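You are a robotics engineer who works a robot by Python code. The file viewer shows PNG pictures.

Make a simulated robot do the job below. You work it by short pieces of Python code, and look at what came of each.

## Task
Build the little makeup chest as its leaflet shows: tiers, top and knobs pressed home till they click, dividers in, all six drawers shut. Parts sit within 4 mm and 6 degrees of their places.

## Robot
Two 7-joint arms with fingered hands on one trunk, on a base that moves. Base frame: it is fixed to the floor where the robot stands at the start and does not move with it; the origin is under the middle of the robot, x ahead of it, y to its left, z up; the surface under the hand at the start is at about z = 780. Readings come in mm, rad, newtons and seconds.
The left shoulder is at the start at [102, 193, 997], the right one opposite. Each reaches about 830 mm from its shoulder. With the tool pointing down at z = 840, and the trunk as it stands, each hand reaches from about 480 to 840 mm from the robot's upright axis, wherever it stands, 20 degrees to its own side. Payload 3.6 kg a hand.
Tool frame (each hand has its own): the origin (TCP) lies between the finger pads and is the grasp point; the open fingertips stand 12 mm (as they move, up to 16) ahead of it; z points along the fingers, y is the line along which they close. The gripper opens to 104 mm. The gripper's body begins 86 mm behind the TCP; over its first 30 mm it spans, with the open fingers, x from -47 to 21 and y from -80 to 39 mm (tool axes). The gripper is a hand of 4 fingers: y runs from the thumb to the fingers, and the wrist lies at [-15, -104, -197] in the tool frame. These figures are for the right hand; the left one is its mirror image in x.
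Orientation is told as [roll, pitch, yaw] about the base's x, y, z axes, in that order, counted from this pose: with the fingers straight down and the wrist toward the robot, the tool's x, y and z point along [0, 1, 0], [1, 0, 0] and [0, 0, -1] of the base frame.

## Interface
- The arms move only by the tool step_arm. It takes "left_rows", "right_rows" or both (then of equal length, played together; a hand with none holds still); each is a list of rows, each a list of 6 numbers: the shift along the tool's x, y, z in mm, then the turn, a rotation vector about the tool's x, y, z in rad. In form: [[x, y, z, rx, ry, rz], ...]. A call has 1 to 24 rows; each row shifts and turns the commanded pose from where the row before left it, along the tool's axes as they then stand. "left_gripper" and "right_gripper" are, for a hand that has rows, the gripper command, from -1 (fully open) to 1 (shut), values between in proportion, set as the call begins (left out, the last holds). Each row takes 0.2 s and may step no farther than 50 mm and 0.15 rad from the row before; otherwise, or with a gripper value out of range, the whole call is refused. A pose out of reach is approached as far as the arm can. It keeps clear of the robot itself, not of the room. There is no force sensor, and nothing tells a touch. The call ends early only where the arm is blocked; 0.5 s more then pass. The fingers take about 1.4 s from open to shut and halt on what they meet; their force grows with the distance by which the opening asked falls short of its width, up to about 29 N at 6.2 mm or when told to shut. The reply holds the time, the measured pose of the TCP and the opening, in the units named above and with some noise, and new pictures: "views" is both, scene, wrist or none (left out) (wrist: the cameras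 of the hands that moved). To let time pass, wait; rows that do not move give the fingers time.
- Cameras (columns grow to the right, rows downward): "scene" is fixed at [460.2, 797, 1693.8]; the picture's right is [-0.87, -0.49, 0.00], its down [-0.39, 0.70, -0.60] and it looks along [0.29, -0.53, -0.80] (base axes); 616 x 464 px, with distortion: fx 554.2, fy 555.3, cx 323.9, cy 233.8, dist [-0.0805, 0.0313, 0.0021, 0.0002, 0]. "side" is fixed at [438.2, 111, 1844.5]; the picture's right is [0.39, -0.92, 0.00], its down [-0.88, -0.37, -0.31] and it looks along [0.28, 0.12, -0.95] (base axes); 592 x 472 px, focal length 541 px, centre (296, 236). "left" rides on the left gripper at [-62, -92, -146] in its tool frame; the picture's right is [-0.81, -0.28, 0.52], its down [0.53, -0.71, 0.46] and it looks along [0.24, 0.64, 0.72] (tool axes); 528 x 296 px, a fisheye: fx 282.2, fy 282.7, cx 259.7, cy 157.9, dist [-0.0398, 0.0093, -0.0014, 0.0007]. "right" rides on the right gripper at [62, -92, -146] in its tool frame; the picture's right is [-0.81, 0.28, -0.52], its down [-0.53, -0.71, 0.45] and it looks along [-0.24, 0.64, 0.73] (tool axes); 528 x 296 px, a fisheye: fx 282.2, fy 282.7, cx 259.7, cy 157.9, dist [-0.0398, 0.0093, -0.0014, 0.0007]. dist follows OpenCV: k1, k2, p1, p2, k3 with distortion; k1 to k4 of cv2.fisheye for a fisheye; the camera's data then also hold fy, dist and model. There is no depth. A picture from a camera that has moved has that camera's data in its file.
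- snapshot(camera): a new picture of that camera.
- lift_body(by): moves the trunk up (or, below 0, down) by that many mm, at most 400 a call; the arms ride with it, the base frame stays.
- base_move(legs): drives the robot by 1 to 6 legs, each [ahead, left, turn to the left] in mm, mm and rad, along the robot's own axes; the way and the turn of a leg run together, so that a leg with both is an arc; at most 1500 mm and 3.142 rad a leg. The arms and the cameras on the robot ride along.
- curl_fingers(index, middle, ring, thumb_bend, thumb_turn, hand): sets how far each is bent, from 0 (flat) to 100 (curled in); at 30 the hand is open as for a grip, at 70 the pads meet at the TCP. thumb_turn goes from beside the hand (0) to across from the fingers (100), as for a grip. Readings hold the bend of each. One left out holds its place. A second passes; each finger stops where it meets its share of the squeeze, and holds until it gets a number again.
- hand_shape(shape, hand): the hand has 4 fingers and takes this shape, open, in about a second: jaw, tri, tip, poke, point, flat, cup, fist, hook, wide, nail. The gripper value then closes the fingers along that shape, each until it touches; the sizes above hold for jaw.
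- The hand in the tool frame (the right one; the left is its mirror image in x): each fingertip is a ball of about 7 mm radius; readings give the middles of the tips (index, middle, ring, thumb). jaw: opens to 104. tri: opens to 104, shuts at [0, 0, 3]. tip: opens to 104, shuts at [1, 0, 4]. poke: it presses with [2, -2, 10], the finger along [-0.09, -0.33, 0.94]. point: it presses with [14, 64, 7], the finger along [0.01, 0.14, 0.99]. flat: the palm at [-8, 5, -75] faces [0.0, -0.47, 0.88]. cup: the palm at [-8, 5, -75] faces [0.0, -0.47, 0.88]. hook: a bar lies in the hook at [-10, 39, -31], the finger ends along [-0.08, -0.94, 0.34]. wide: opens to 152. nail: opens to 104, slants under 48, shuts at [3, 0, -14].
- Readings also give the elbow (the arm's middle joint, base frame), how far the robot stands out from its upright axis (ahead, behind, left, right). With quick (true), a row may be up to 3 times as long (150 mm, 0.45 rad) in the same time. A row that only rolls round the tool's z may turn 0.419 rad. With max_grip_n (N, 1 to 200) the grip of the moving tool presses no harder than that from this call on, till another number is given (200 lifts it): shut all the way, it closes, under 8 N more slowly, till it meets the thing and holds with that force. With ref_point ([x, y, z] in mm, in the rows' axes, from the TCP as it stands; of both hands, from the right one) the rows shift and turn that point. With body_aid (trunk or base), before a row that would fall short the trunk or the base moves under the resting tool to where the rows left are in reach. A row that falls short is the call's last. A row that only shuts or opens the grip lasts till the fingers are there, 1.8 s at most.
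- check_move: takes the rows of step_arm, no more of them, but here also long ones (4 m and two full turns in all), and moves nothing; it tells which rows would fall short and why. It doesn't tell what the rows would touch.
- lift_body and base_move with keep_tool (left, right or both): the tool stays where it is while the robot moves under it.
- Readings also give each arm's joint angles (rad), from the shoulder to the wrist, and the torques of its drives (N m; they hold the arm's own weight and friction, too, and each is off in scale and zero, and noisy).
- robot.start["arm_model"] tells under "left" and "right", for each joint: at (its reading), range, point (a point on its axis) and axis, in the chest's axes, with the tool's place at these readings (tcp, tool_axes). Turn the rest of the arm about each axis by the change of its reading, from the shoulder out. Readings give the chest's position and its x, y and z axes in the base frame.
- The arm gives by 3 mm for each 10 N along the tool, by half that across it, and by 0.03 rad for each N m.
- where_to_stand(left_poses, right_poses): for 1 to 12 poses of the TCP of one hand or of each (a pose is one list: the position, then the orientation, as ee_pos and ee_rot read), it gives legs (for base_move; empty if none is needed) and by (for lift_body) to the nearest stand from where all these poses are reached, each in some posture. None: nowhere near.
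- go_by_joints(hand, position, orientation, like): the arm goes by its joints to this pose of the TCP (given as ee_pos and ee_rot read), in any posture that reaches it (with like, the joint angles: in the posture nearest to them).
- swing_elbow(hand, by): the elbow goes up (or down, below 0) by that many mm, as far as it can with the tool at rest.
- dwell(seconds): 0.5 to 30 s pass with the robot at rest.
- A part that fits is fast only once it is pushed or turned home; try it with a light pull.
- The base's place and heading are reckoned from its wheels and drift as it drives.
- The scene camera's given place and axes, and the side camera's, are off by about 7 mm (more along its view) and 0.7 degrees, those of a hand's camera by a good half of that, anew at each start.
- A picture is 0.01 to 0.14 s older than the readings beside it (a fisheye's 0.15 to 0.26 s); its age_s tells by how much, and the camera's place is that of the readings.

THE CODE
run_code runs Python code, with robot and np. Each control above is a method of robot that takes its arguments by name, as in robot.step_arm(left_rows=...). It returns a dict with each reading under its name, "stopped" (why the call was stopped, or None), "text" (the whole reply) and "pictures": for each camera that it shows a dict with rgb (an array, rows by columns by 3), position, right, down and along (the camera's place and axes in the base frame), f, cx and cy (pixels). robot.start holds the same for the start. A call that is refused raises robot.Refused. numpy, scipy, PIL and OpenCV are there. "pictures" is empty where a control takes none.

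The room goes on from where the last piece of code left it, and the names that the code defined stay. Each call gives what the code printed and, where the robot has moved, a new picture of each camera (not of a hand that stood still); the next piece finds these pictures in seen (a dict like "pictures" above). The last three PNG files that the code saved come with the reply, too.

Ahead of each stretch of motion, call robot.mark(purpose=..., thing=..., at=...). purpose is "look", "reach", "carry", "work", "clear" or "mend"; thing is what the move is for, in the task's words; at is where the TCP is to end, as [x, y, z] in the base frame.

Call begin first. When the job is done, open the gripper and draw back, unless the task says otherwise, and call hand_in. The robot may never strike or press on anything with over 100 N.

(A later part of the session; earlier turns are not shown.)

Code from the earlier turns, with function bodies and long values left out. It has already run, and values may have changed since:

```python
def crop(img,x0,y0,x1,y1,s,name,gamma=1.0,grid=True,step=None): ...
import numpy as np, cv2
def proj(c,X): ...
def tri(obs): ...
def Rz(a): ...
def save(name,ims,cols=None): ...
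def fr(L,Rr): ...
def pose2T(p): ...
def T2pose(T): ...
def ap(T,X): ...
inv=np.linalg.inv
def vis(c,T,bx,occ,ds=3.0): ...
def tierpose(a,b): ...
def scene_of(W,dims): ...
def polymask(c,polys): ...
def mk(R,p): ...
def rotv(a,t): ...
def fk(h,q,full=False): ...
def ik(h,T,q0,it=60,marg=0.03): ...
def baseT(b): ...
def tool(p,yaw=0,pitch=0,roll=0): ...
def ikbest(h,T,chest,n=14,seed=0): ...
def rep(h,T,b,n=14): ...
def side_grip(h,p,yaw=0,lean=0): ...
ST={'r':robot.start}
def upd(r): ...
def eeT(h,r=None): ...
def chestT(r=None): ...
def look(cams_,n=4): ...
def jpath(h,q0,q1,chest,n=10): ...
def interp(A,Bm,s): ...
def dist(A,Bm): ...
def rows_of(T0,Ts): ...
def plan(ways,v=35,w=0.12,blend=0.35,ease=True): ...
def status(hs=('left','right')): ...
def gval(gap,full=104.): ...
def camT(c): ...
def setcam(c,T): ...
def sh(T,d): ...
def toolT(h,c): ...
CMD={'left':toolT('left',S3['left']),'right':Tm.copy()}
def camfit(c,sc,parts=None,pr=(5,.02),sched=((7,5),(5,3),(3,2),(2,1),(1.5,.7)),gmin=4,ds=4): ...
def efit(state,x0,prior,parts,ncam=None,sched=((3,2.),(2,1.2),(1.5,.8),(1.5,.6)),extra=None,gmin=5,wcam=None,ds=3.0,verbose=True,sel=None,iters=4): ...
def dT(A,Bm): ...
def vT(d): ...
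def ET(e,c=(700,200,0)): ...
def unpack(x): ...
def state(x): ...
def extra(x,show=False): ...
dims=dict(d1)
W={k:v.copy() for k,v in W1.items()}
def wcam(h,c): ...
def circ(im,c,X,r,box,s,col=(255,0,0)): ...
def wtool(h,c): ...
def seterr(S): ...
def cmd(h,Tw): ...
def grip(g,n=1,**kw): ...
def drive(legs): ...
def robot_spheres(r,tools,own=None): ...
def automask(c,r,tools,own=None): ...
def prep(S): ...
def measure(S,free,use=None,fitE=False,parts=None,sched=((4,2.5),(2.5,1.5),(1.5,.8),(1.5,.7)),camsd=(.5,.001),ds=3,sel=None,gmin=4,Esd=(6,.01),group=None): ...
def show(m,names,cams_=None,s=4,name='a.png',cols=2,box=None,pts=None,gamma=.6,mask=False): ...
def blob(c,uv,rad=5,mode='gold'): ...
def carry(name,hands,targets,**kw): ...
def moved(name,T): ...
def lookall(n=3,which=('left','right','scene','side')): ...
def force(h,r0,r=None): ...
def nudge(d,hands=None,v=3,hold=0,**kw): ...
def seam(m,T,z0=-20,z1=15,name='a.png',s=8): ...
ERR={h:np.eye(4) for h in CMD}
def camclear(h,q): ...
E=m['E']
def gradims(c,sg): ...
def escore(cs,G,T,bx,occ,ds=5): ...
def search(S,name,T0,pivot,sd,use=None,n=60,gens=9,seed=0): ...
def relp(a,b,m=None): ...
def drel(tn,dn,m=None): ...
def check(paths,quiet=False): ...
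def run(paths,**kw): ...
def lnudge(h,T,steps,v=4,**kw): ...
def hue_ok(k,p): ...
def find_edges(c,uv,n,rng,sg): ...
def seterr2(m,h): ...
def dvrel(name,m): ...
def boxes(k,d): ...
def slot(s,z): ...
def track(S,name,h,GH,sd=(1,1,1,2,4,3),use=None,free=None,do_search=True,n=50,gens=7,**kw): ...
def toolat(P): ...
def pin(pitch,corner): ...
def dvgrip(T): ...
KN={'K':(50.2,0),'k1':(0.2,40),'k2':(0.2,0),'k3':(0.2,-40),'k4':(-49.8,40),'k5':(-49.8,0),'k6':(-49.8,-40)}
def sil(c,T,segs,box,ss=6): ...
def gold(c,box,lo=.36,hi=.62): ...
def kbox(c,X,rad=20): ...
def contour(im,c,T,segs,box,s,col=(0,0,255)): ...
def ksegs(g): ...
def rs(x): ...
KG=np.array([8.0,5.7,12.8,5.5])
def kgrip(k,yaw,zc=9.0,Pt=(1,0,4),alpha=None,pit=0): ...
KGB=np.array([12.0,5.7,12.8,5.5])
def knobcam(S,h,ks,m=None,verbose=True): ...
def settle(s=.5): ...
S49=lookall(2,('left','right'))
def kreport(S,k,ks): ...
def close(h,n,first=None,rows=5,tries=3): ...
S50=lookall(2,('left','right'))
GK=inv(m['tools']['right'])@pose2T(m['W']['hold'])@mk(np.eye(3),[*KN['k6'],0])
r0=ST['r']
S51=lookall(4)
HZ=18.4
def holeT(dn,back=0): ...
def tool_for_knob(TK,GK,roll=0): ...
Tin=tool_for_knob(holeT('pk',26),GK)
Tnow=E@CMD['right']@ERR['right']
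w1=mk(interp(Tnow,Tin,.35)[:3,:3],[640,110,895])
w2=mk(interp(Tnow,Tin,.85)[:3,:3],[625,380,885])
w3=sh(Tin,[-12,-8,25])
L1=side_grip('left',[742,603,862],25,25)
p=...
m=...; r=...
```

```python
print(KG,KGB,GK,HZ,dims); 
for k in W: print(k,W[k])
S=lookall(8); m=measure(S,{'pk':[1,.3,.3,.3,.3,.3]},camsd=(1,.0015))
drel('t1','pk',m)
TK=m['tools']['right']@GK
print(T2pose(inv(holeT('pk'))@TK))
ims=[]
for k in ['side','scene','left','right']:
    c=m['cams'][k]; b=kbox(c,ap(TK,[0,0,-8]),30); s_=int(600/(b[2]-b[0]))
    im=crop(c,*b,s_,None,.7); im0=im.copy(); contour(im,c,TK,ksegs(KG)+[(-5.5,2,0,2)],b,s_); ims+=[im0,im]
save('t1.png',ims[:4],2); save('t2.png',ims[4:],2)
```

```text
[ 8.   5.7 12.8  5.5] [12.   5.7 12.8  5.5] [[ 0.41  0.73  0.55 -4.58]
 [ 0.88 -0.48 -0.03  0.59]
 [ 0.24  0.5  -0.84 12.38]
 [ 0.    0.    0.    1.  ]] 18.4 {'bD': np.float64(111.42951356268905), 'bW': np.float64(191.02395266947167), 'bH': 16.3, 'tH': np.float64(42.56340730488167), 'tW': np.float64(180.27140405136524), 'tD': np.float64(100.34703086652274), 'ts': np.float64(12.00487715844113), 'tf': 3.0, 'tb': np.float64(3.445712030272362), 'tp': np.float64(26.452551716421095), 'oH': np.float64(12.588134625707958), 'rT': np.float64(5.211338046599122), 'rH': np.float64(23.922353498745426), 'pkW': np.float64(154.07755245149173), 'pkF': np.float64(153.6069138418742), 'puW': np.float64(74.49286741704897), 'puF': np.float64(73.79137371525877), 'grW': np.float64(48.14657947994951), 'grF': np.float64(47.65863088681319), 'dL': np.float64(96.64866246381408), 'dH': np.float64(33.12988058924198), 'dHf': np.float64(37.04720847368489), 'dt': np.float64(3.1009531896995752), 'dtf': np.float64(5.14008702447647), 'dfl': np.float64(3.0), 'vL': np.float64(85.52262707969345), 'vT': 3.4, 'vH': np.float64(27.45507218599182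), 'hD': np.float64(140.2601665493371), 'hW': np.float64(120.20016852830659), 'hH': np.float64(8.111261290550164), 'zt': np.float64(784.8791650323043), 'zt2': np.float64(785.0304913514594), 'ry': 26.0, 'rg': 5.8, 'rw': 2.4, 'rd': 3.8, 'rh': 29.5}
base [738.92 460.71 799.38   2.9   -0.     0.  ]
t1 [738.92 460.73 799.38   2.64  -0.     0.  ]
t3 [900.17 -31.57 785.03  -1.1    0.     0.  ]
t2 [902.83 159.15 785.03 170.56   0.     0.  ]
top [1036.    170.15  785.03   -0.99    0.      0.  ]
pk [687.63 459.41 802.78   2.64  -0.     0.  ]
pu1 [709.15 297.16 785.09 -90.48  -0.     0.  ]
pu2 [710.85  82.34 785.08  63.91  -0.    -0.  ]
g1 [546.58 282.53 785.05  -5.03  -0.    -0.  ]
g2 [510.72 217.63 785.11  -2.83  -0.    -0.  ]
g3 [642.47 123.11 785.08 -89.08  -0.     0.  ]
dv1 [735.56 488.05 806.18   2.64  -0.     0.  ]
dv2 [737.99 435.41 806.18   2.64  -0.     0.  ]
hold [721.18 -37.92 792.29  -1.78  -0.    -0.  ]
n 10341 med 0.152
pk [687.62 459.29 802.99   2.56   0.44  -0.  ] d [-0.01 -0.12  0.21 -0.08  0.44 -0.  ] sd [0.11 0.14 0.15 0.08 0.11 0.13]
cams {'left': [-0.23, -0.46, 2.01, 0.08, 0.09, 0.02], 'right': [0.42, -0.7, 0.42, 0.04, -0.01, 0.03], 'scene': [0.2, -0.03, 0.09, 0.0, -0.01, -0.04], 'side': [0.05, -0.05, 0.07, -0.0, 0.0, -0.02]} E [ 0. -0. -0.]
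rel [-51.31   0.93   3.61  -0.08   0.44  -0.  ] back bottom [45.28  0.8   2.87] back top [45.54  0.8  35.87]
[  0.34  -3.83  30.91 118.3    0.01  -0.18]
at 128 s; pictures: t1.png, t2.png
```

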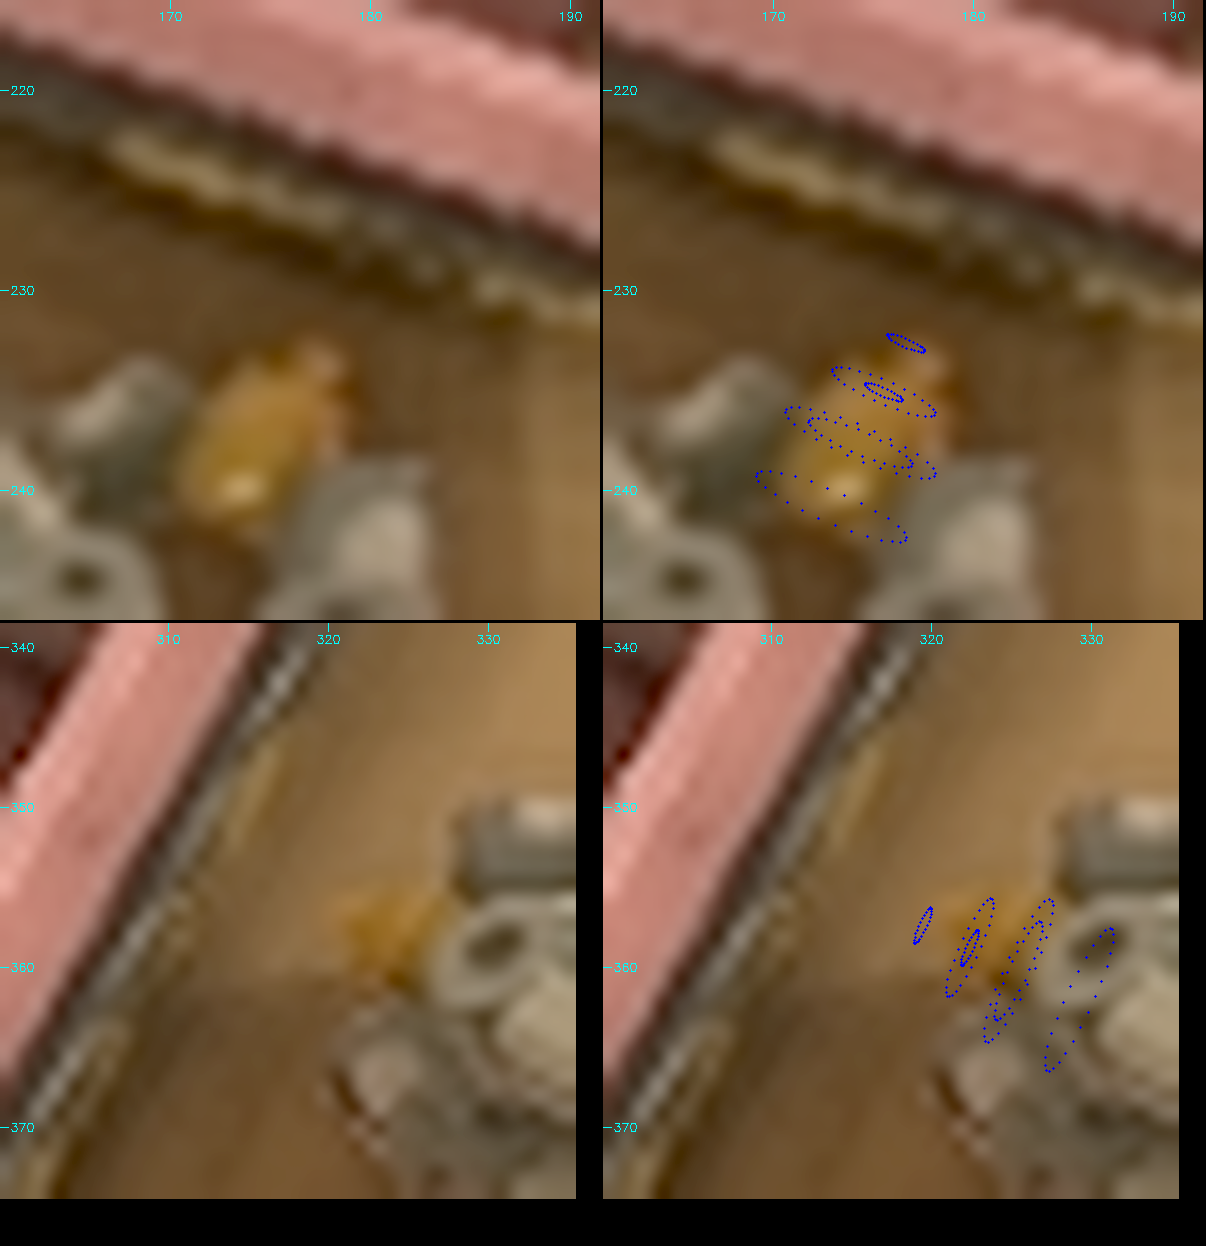

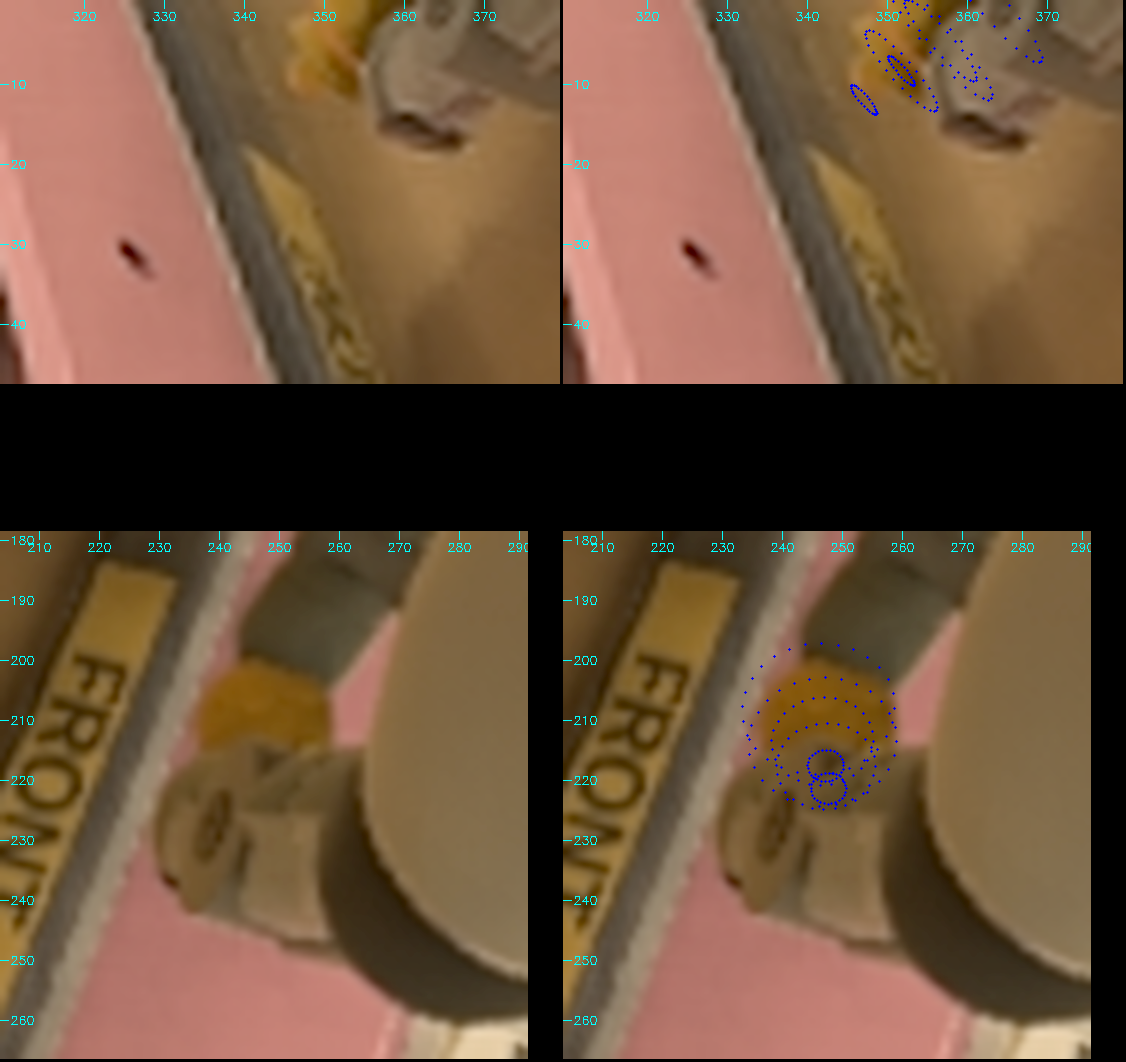

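```python
C=m['cams']; H=holeT('pk')
for k in C: print(k, ap(inv(H),C[k]['position']))
X,e=tri([(C['side'],(177.5,233.0)),(C['left'],(346.8,9.3)),(C['scene'],(320.3,357.2))]); print(ap(inv(H),X),e)
X2,e=tri([(C['side'],(174.0,238.5)),(C['right'],(247,211))]); print(ap(inv(H),X2),e)
print('hole px',proj(C['left'],H[:3,3]),blob(C['left'],(326.3,31.7),4,'dark'))
print(ST['r']['right_fingertips'],ap(inv(H)@m['tools']['right'],ST['r']['right_fingertips']))
print(dT(E@CMD['right']@ERR['right'],m['tools']['right']))
save('a.png',[crop(C['left'],280,0,400,70,9,None,.7),crop(C['side'],150,215,200,255,16,None,.7)],1)
```

```text
left [148.32 182.89  88.78]
right [ 36.91 -86.8  196.43]
scene [865.64 334.48 210.44]
side [1032.38 -339.88  264.53]
[ 1.41 -5.41 26.51] [-0.45  0.25 -0.01  0.25  0.22 -0.55]
[ 0.39 -3.25 38.75] [-0.34  0.01 -0.05  0.1 ]
hole px [327.5  31.6] [326.12  31.47]
[[1.7, 10.7, 4.1], [-8.8, -1.6, -59.5], [-24.9, -3.9, -65.7], [1.4, -12.1, 2.0]] [[ -0.38   6.62  40.93]
 [ 43.12  -4.17  88.87]
 [ 59.99  -6.61  85.35]
 [  0.98 -16.12  43.28]]
[ 2.37 -4.02 -4.16 -0.   -0.    0.  ]
at 128 s; pictures: a.png
```

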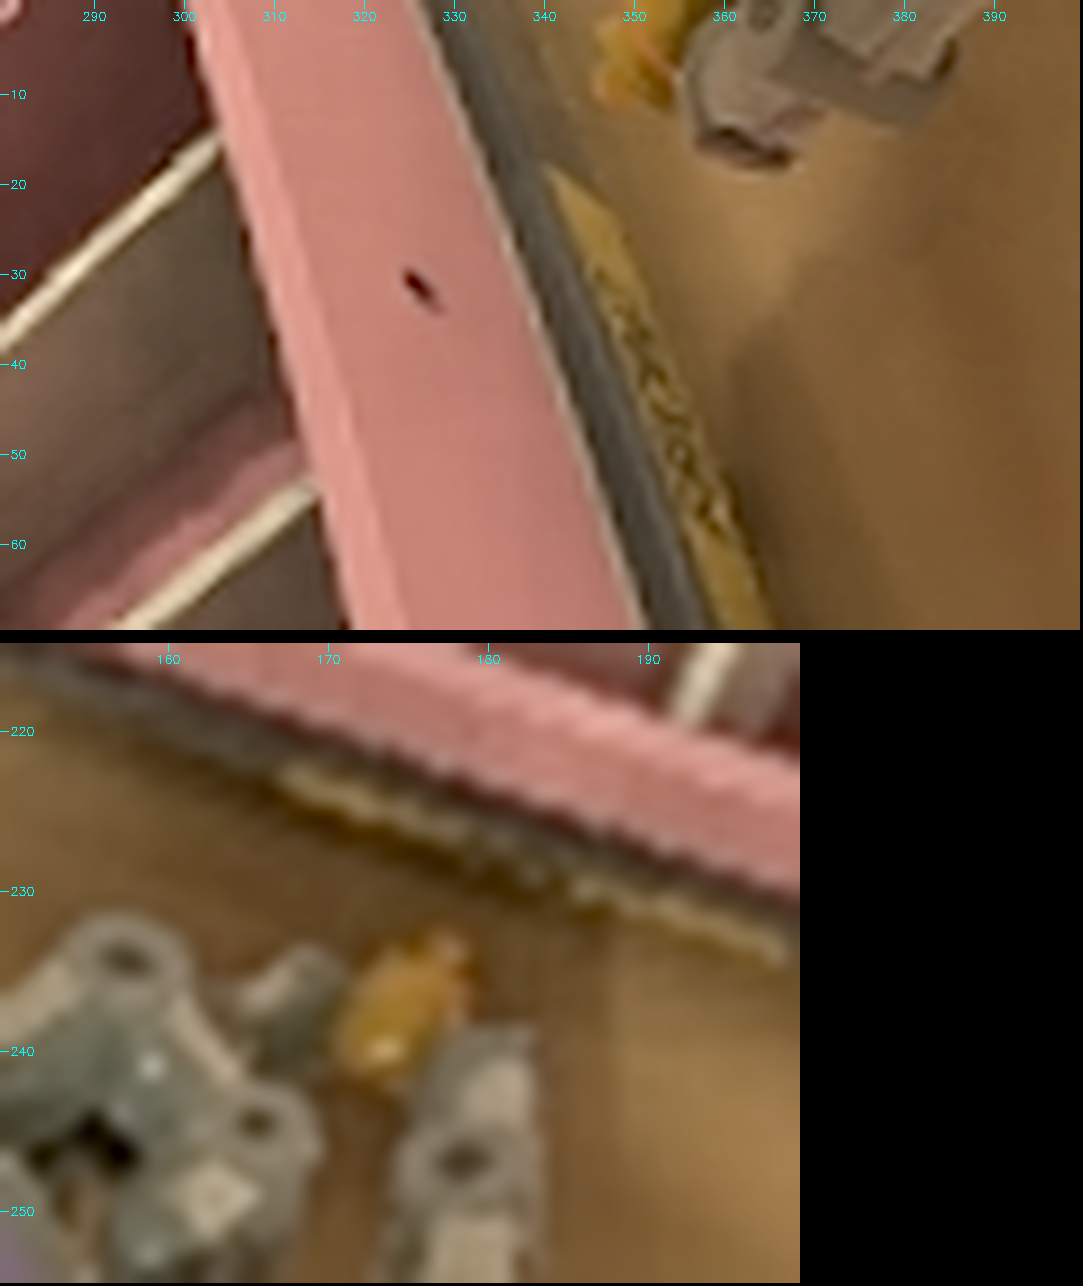

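```python
seterr2(m,'right'); seterr2(m,'left')
def kframe(tip,ax,SL=4.5):
    z=np.array(ax,float); z/=np.linalg.norm(z); y=np.array([0,1.,0])-z[1]*z; y/=np.linalg.norm(y)
    return mk(np.c_[np.cross(y,z),y,z],np.array(tip)+SL*z)
TK=H@kframe([1.2,-5.2,26.5],[-.04,.11,1]); GK=inv(m['tools']['right'])@TK
Tg=tool_for_knob(holeT('pk',9.5),GK); print(Tg[:3,3],np.degrees(dT(m['tools']['right'],Tg)[3:]))
robot.mark(purpose='carry',thing='small knob to the hole of the pink drawer',at=list((inv(E)@Tg)[:3,3]))
p=plan({'right':[cmd('right',Tg)]},v=6,w=.05); r=run(p,hold=2); r0=r
def kview(m,TK,H,cams=('side','scene','left','right'),rad=24,name='t1.png',W_=450):
    ims=[];ims2=[]
    for k in cams:
        c=m['cams'][k]; b=kbox(c,ap(TK,[0,0,0]),rad); s_=max(int(W_/max(b[2]-b[0],b[3]-b[1],1)),1)
        im=crop(c,*b,s_,None,.7); im0=im.copy(); contour(im,c,TK,[(-4.5,2,0,2),(0,5.5,0,5.5),(8.5,7,8.5,7)],b,s_); contour(im,c,H,[(0,2.25,0,2.25)],b,s_,(0,255,0)); ims+=[im0];ims2+=[im]
    save(name,ims+ims2,len(cams))
S=lookall(8); m=measure(S,{'pk':[1,.3,.3,.3,.3,.3]},camsd=(1,.0015))
TK=m['tools']['right']@GK; H=holeT('pk'); print(T2pose(inv(H)@TK)); kview(m,TK,H,name='t2.png')
```

```text
[665.46 457.7  823.93] [-5.14  2.29 -3.6 ]
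t129.9 right pos [666.8 461.5 826. ] err [0.25 1.51 0.74] [-0.05 -0.3   0.29] gap 11.4 q [1.58, 0.57, -1.32, 1.81, 0.6, -0.59, -0.61] elb [390.9, 82.8, 955.4]
n 9833 med 0.149
pk [687.73 459.27 803.12   2.62   0.36  -0.04] d [ 0.1  -0.14  0.34 -0.02  0.36 -0.04] sd [0.12 0.14 0.15 0.08 0.11 0.12]
cams {'left': [-0.32, -0.5, 1.47, 0.05, 0.11, 0.02], 'right': [-0.14, -0.05, 0.09, -0.0, 0.01, 0.03], 'scene': [0.17, -0.09, 0.1, 0.0, -0.0, -0.04], 'side': [0.06, -0.05, 0.12, 0.0, 0.0, -0.01]} E [ 0. -0. -0.]
[ 1.49  1.04  8.15  0.15 -0.38  0.14]
at 130 s; pictures: scene, right, side, t2.png
```

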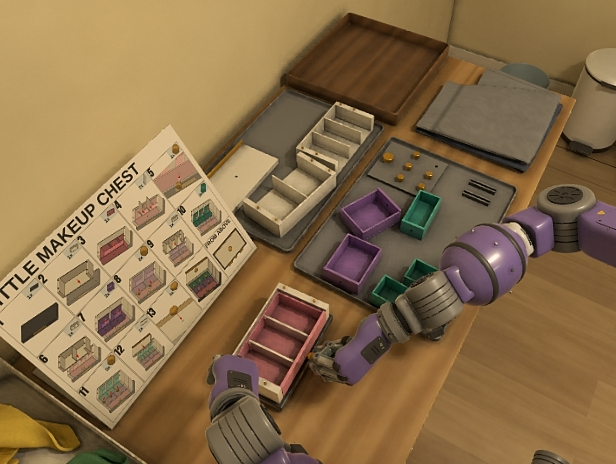

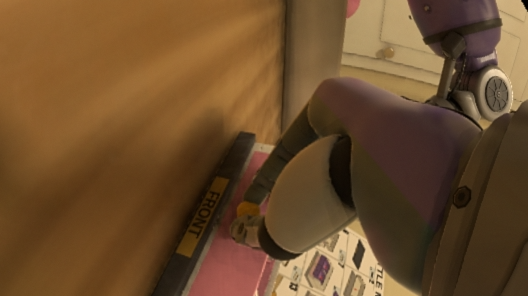

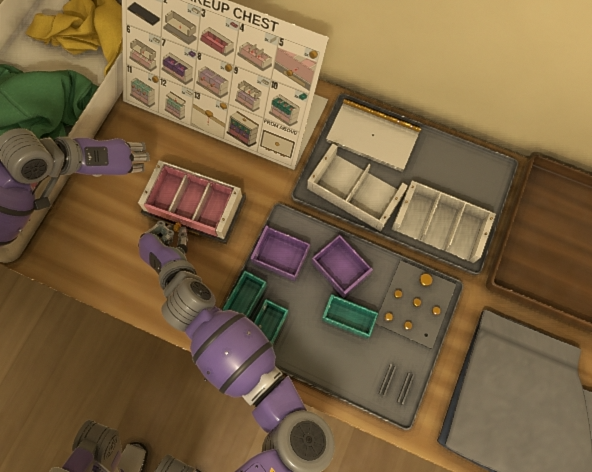

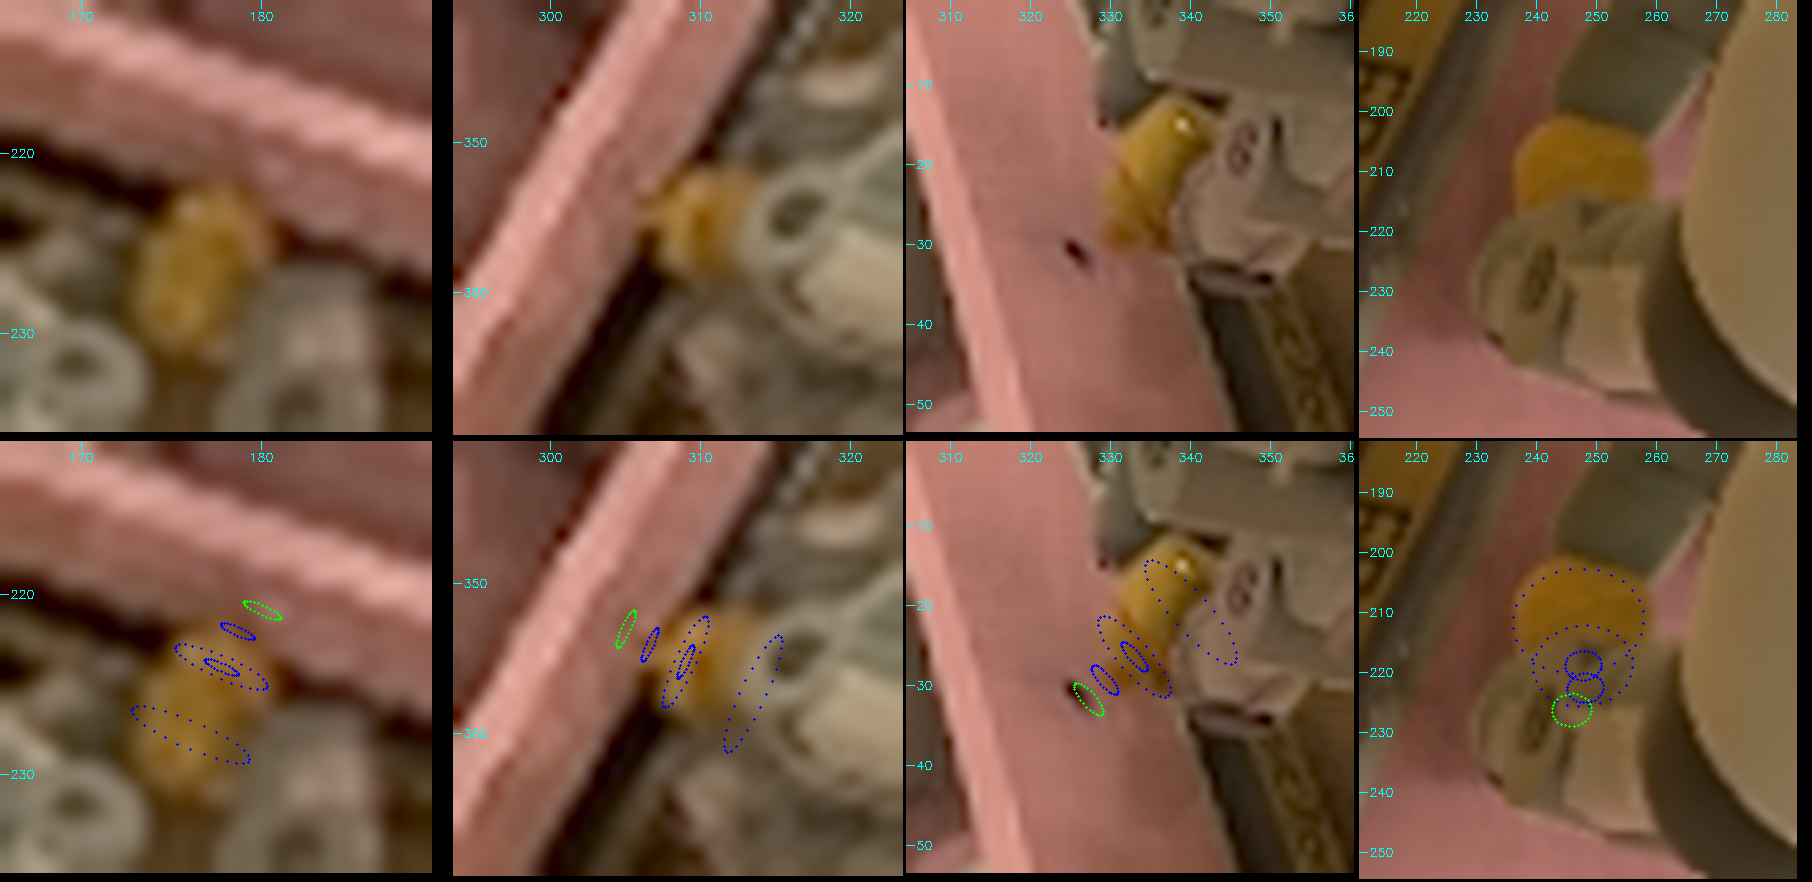

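```python
def avgup(cam,n,box,s):
    acc=0
    for i in range(n):
        c=robot.snapshot(camera=cam)['pictures'][cam]; acc=acc+c['rgb'].astype(np.float32)
    return acc/n
C=m['cams']
def zoom(c,box,s,g=.8,sharp=0):
    x0,y0,x1,y1=box; p=c['frgb'].astype(np.float32)
    if sharp: p=p+sharp*(p-cv2.GaussianBlur(p,(0,0),1.0))
    return crop(np.clip(p,0,255).astype(np.uint8),*box,s,None,g,step=5)
im=zoom(C['left'],(318,6,352,40),22,.8,.8)
im2=zoom(C['side'],(168,214,188,234),37,.8,.8)
save('a.png',[im,im2],2)
```

```text
at 130 s; pictures: a.png
```

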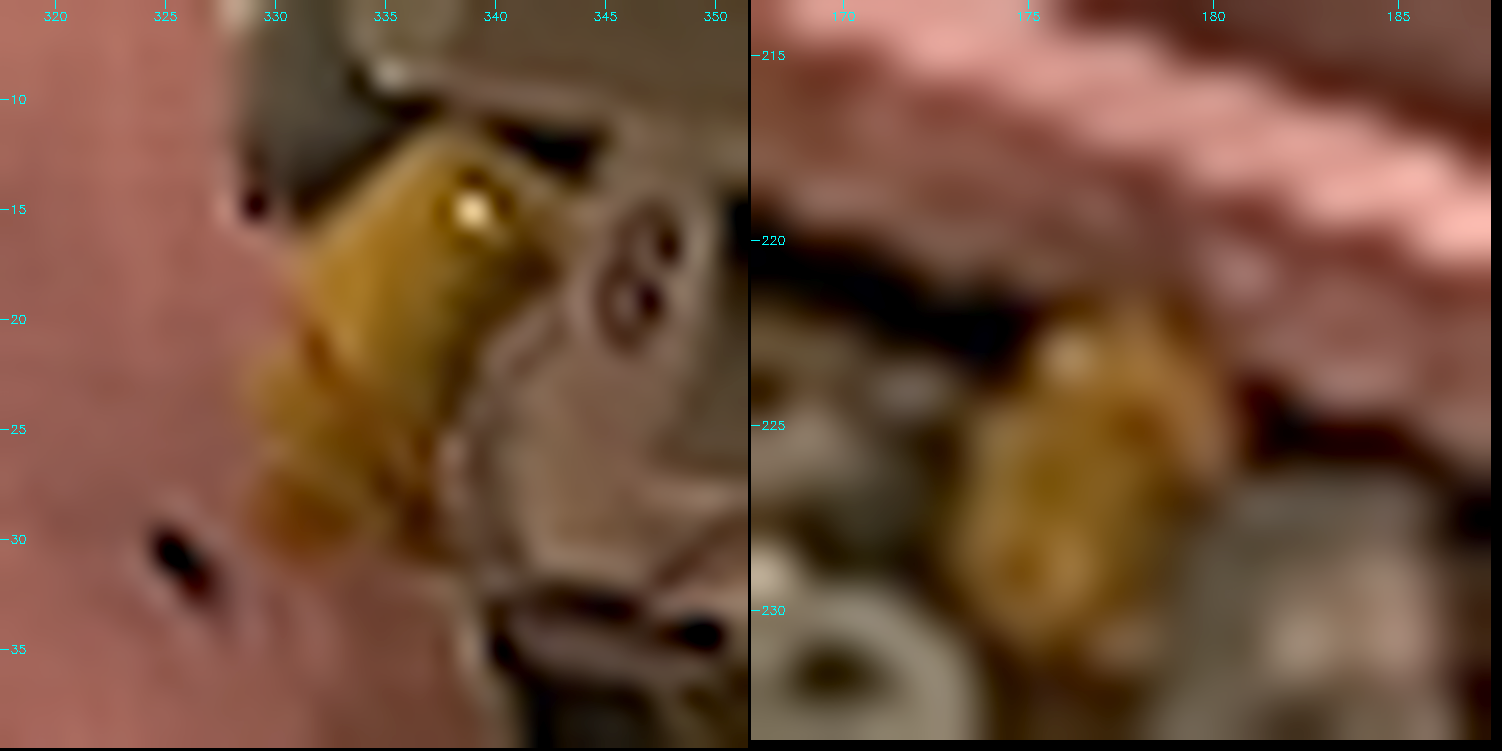

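```python
r=lnudge('right',H,[[-.8,-1.4,-2.5]],v=2,hold=2)
def klook(dn,GK,h='right',name='t1.png',cams=('side','scene','left','right'),free=None,rad=18):
    S=lookall(8); m=measure(S,free or {dn:[1,.3,.3,.3,.3,.3]},camsd=(1,.0015))
    H=pose2T(m['W'][dn])@inv(pose2T(W[dn]))@holeT(dn); TK=m['tools'][h]@GK; print('knob in hole frame',T2pose(inv(H)@TK),'tip',ap(inv(H)@TK,[0,0,-4.5])); kview(m,TK,H,cams,rad,name); return S,m,H,TK
S,m,H2,TK=klook('pk',GK); print(force('right',r0))
```

```text
t130.8 right pos [670.7 458.1 823.7] err [ 1.58 -0.61 -0.76] [-0.13 -0.13  0.23] gap 11.4 q [1.58, 0.57, -1.32, 1.8, 0.61, -0.58, -0.62] elb [392.5, 81.9, 955.7]
n 9788 med 0.15
pk [687.74 459.27 803.11   2.63   0.33  -0.  ] d [ 0.11 -0.14  0.33 -0.01  0.33 -0.  ] sd [0.12 0.14 0.15 0.08 0.11 0.12]
cams {'left': [-0.32, -0.5, 1.48, 0.05, 0.11, 0.02], 'right': [-0.08, -0.16, 0.05, -0.01, 0.02, 0.03], 'scene': [0.17, -0.09, 0.1, 0.0, -0.0, -0.04], 'side': [0.06, -0.05, 0.11, 0.0, 0.0, -0.01]} E [ 0. -0. -0.]
knob in hole frame [-0.58 -0.43  5.49  0.13 -0.74  0.13] tip [-0.53 -0.42  0.99]
[-0.13 -0.04  0.3 ]
at 131 s; pictures: scene, side, t1.png
```

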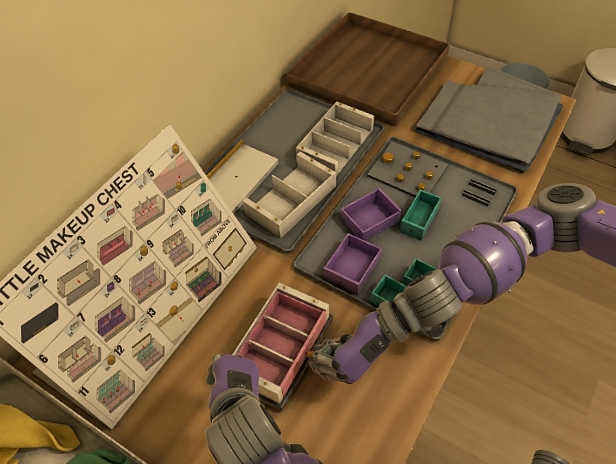

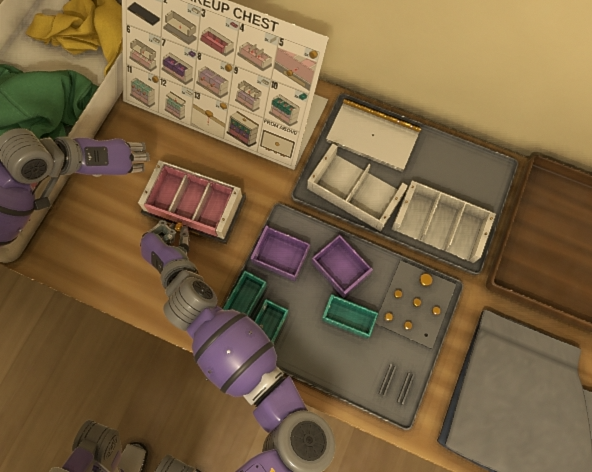

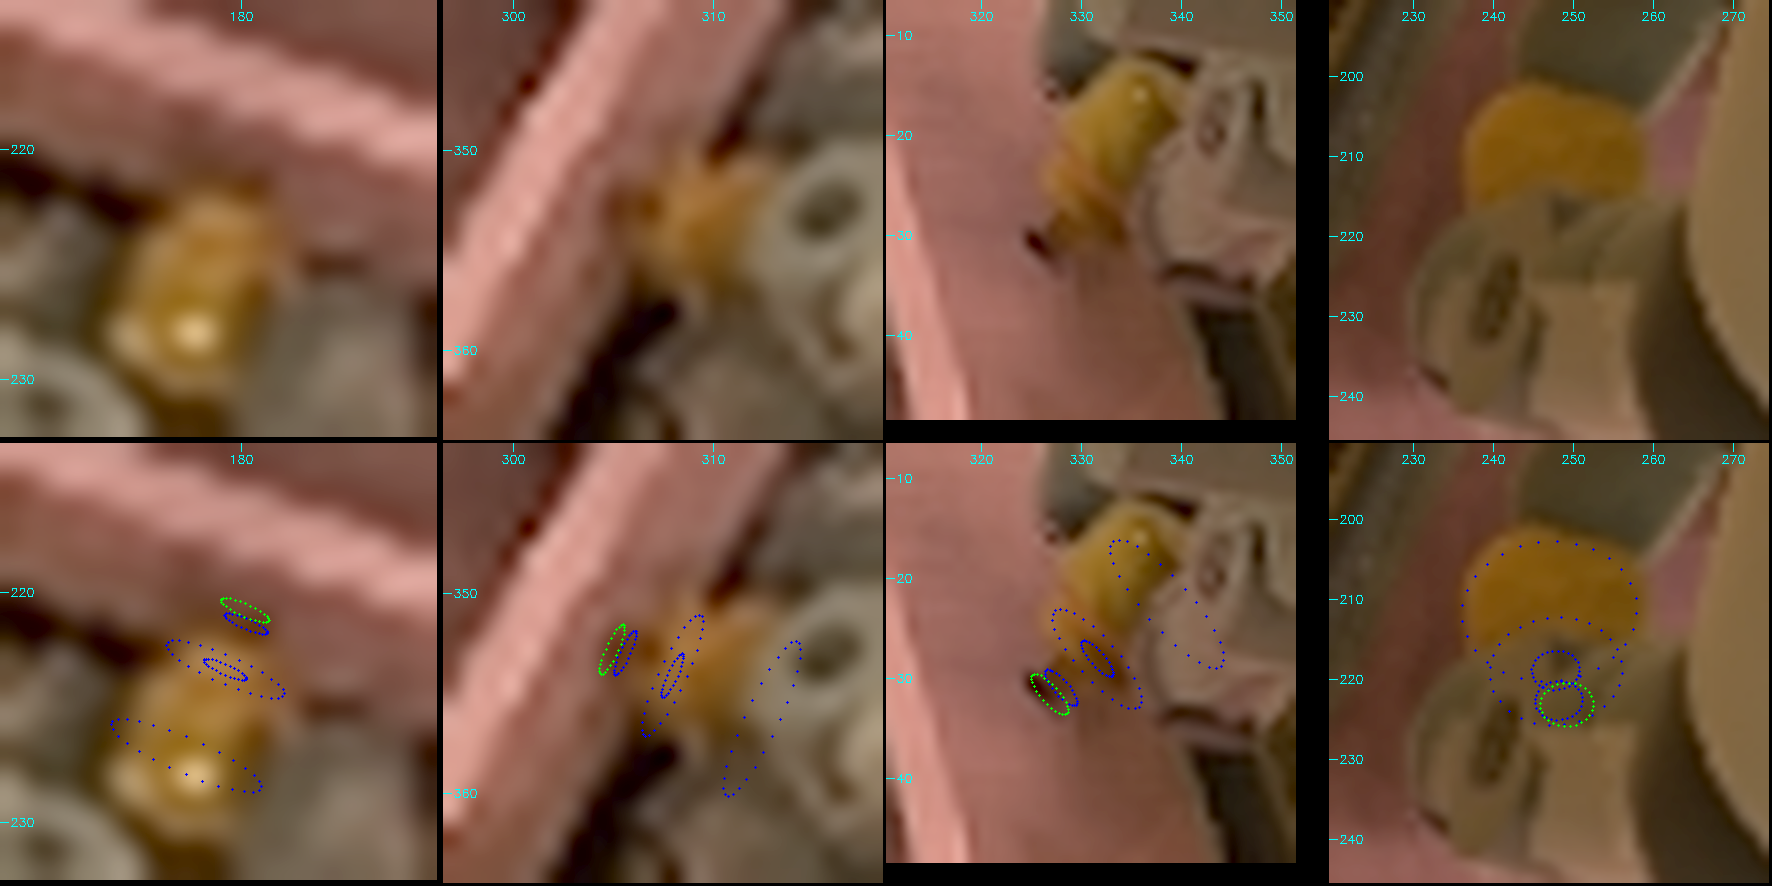

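```python
robot.mark(purpose='work',thing='press the small knob into the pink drawer',at=list(sh(CMD['right'],[8,0,0])[:3,3]))
r0=ST['r']
r=lnudge('right',H,[[0,0.2,-7]],v=1.5,hold=2)
S,m,H2,TK=klook('pk',GK,name='t2.png'); print(force('right',r0),r['right_fingertips']); drel('t1','pk',m)
```

```text
t132.3 right pos [675.  459.3 823.2] err [-1.1   0.05 -1.26] [-0.13 -0.13  0.23] gap 11.5 q [1.59, 0.56, -1.33, 1.77, 0.63, -0.57, -0.63] elb [397.8, 85.8, 957.5]
n 9554 med 0.171
pk [689.02 458.46 803.18   2.54   0.5   -0.01] d [ 1.39 -0.95  0.4  -0.1   0.5  -0.01] sd [0.14 0.16 0.15 0.1  0.13 0.13]
cams {'left': [0.04, -0.32, 2.02, 0.07, 0.05, 0.04], 'right': [-0.03, -0.51, -0.02, 0.0, 0.02, 0.04], 'scene': [-0.06, 0.12, -0.32, 0.01, 0.0, -0.02], 'side': [0.12, -0.06, -0.22, 0.0, -0.01, -0.0]} E [ 0. -0. -0.]
knob in hole frame [-0.67  0.46  1.    0.18 -1.01  0.2 ] tip [-0.59  0.48 -3.5 ]
[ 1.33 -0.14  0.31] [[0.3, 11.5, 4.6], [-8.8, -1.6, -59.5], [-24.9, -3.9, -65.7], [0.6, -12.7, 2.8]]
rel [-49.96   0.04   3.8   -0.1    0.5   -0.01] back bottom [46.64 -0.13  2.95] back top [46.93 -0.13 35.95]
at 132 s; pictures: scene, right, side, t2.png
```

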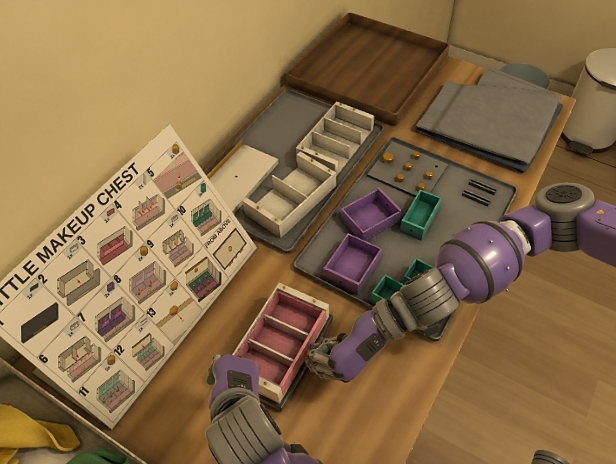

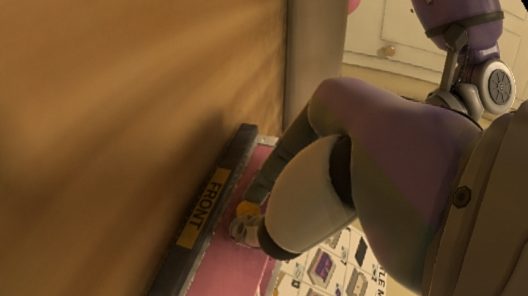

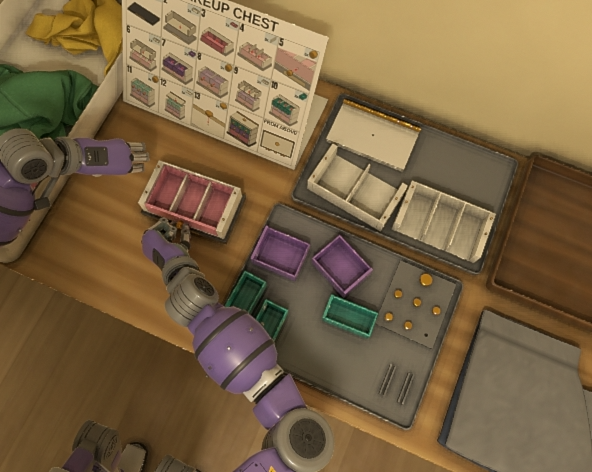

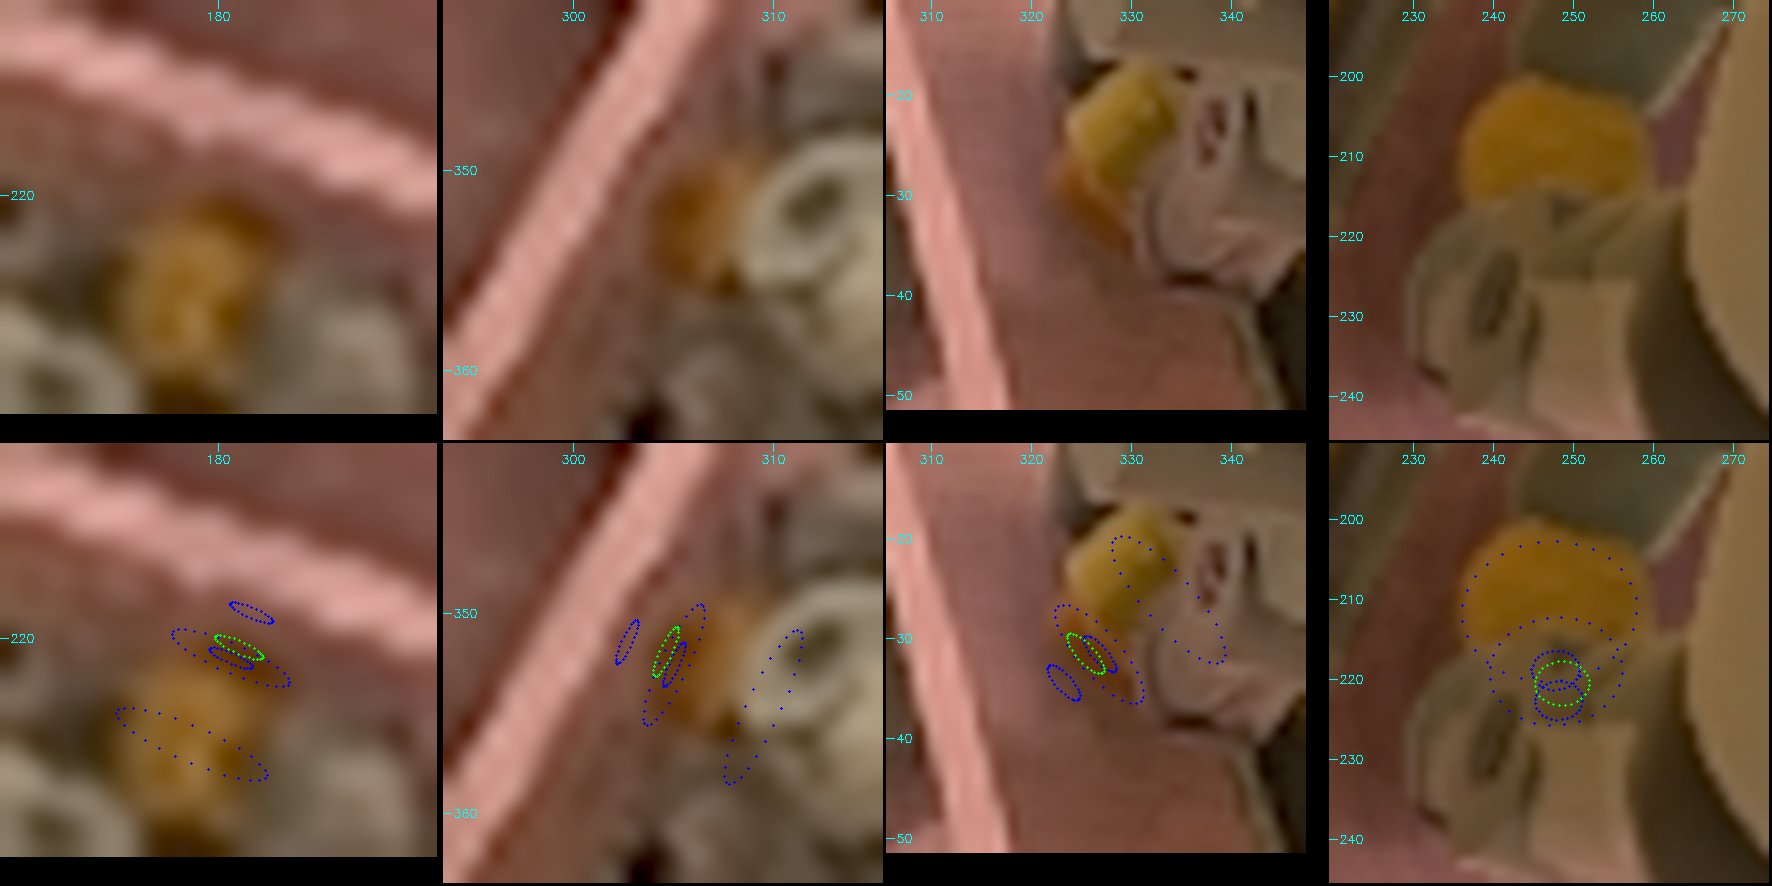

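```python
W['pk']=T2pose(pose2T(W['t1'])@mk(np.eye(3),[-49.96,0.04,3.5]))
for i in range(3):
    r=lnudge('right',H,[[0,0,-2.5]],v=1.3,show=False,max_grip_n=16,grip={'right':1})
    print(force('right',r0),ap(inv(H)@E,eeT('right')[:3,3]),r['right_finger_gap'],r['right_fingertips'][0],r['right_fingertips'][3])
S,m,H2,TK=klook('pk',GK,name='t1.png'); drel('t1','pk',m)
```

```text
[ 3.02  2.06 -2.23] [ 3.82 -2.51 10.08] 10.5 [6.1, 11.2, 4.1] [0.6, -12.0, 2.3]
[10.69  4.33 -3.69] [ 1.52 -1.06 11.01] 10.4 [0.5, 11.5, 3.6] [0.6, -12.0, 2.3]
[12.42  4.31 -3.39] [ 3.62 -1.33  9.52] 10.6 [0.5, 11.5, 3.6] [1.8, -11.2, 1.5]
n 9520 med 0.178
pk [689.54 458.16 803.06   2.67   0.56   0.04] d [ 0.52 -0.3   0.18  0.03  0.56  0.04] sd [0.14 0.15 0.15 0.09 0.13 0.11]
cams {'left': [0.21, 0.5, 1.01, 0.11, 0.04, 0.03], 'right': [-1.03, -0.97, 0.17, 0.02, -0.0, 0.02], 'scene': [0.24, 0.22, -0.31, 0.01, -0.01, -0.08], 'side': [0.04, -0.01, -0.23, -0.0, -0.0, -0.05]} E [ 0.  0. -0.]
knob in hole frame [ 0.46  1.25 -0.66  0.2  -0.9   0.22] tip [ 0.53  1.26 -5.15]
rel [-49.45  -0.29   3.68   0.03   0.56   0.04] back bottom [47.14 -0.24  2.74] back top [47.47 -0.26 35.74]
at 135 s; pictures: scene, right, side, t1.png
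```

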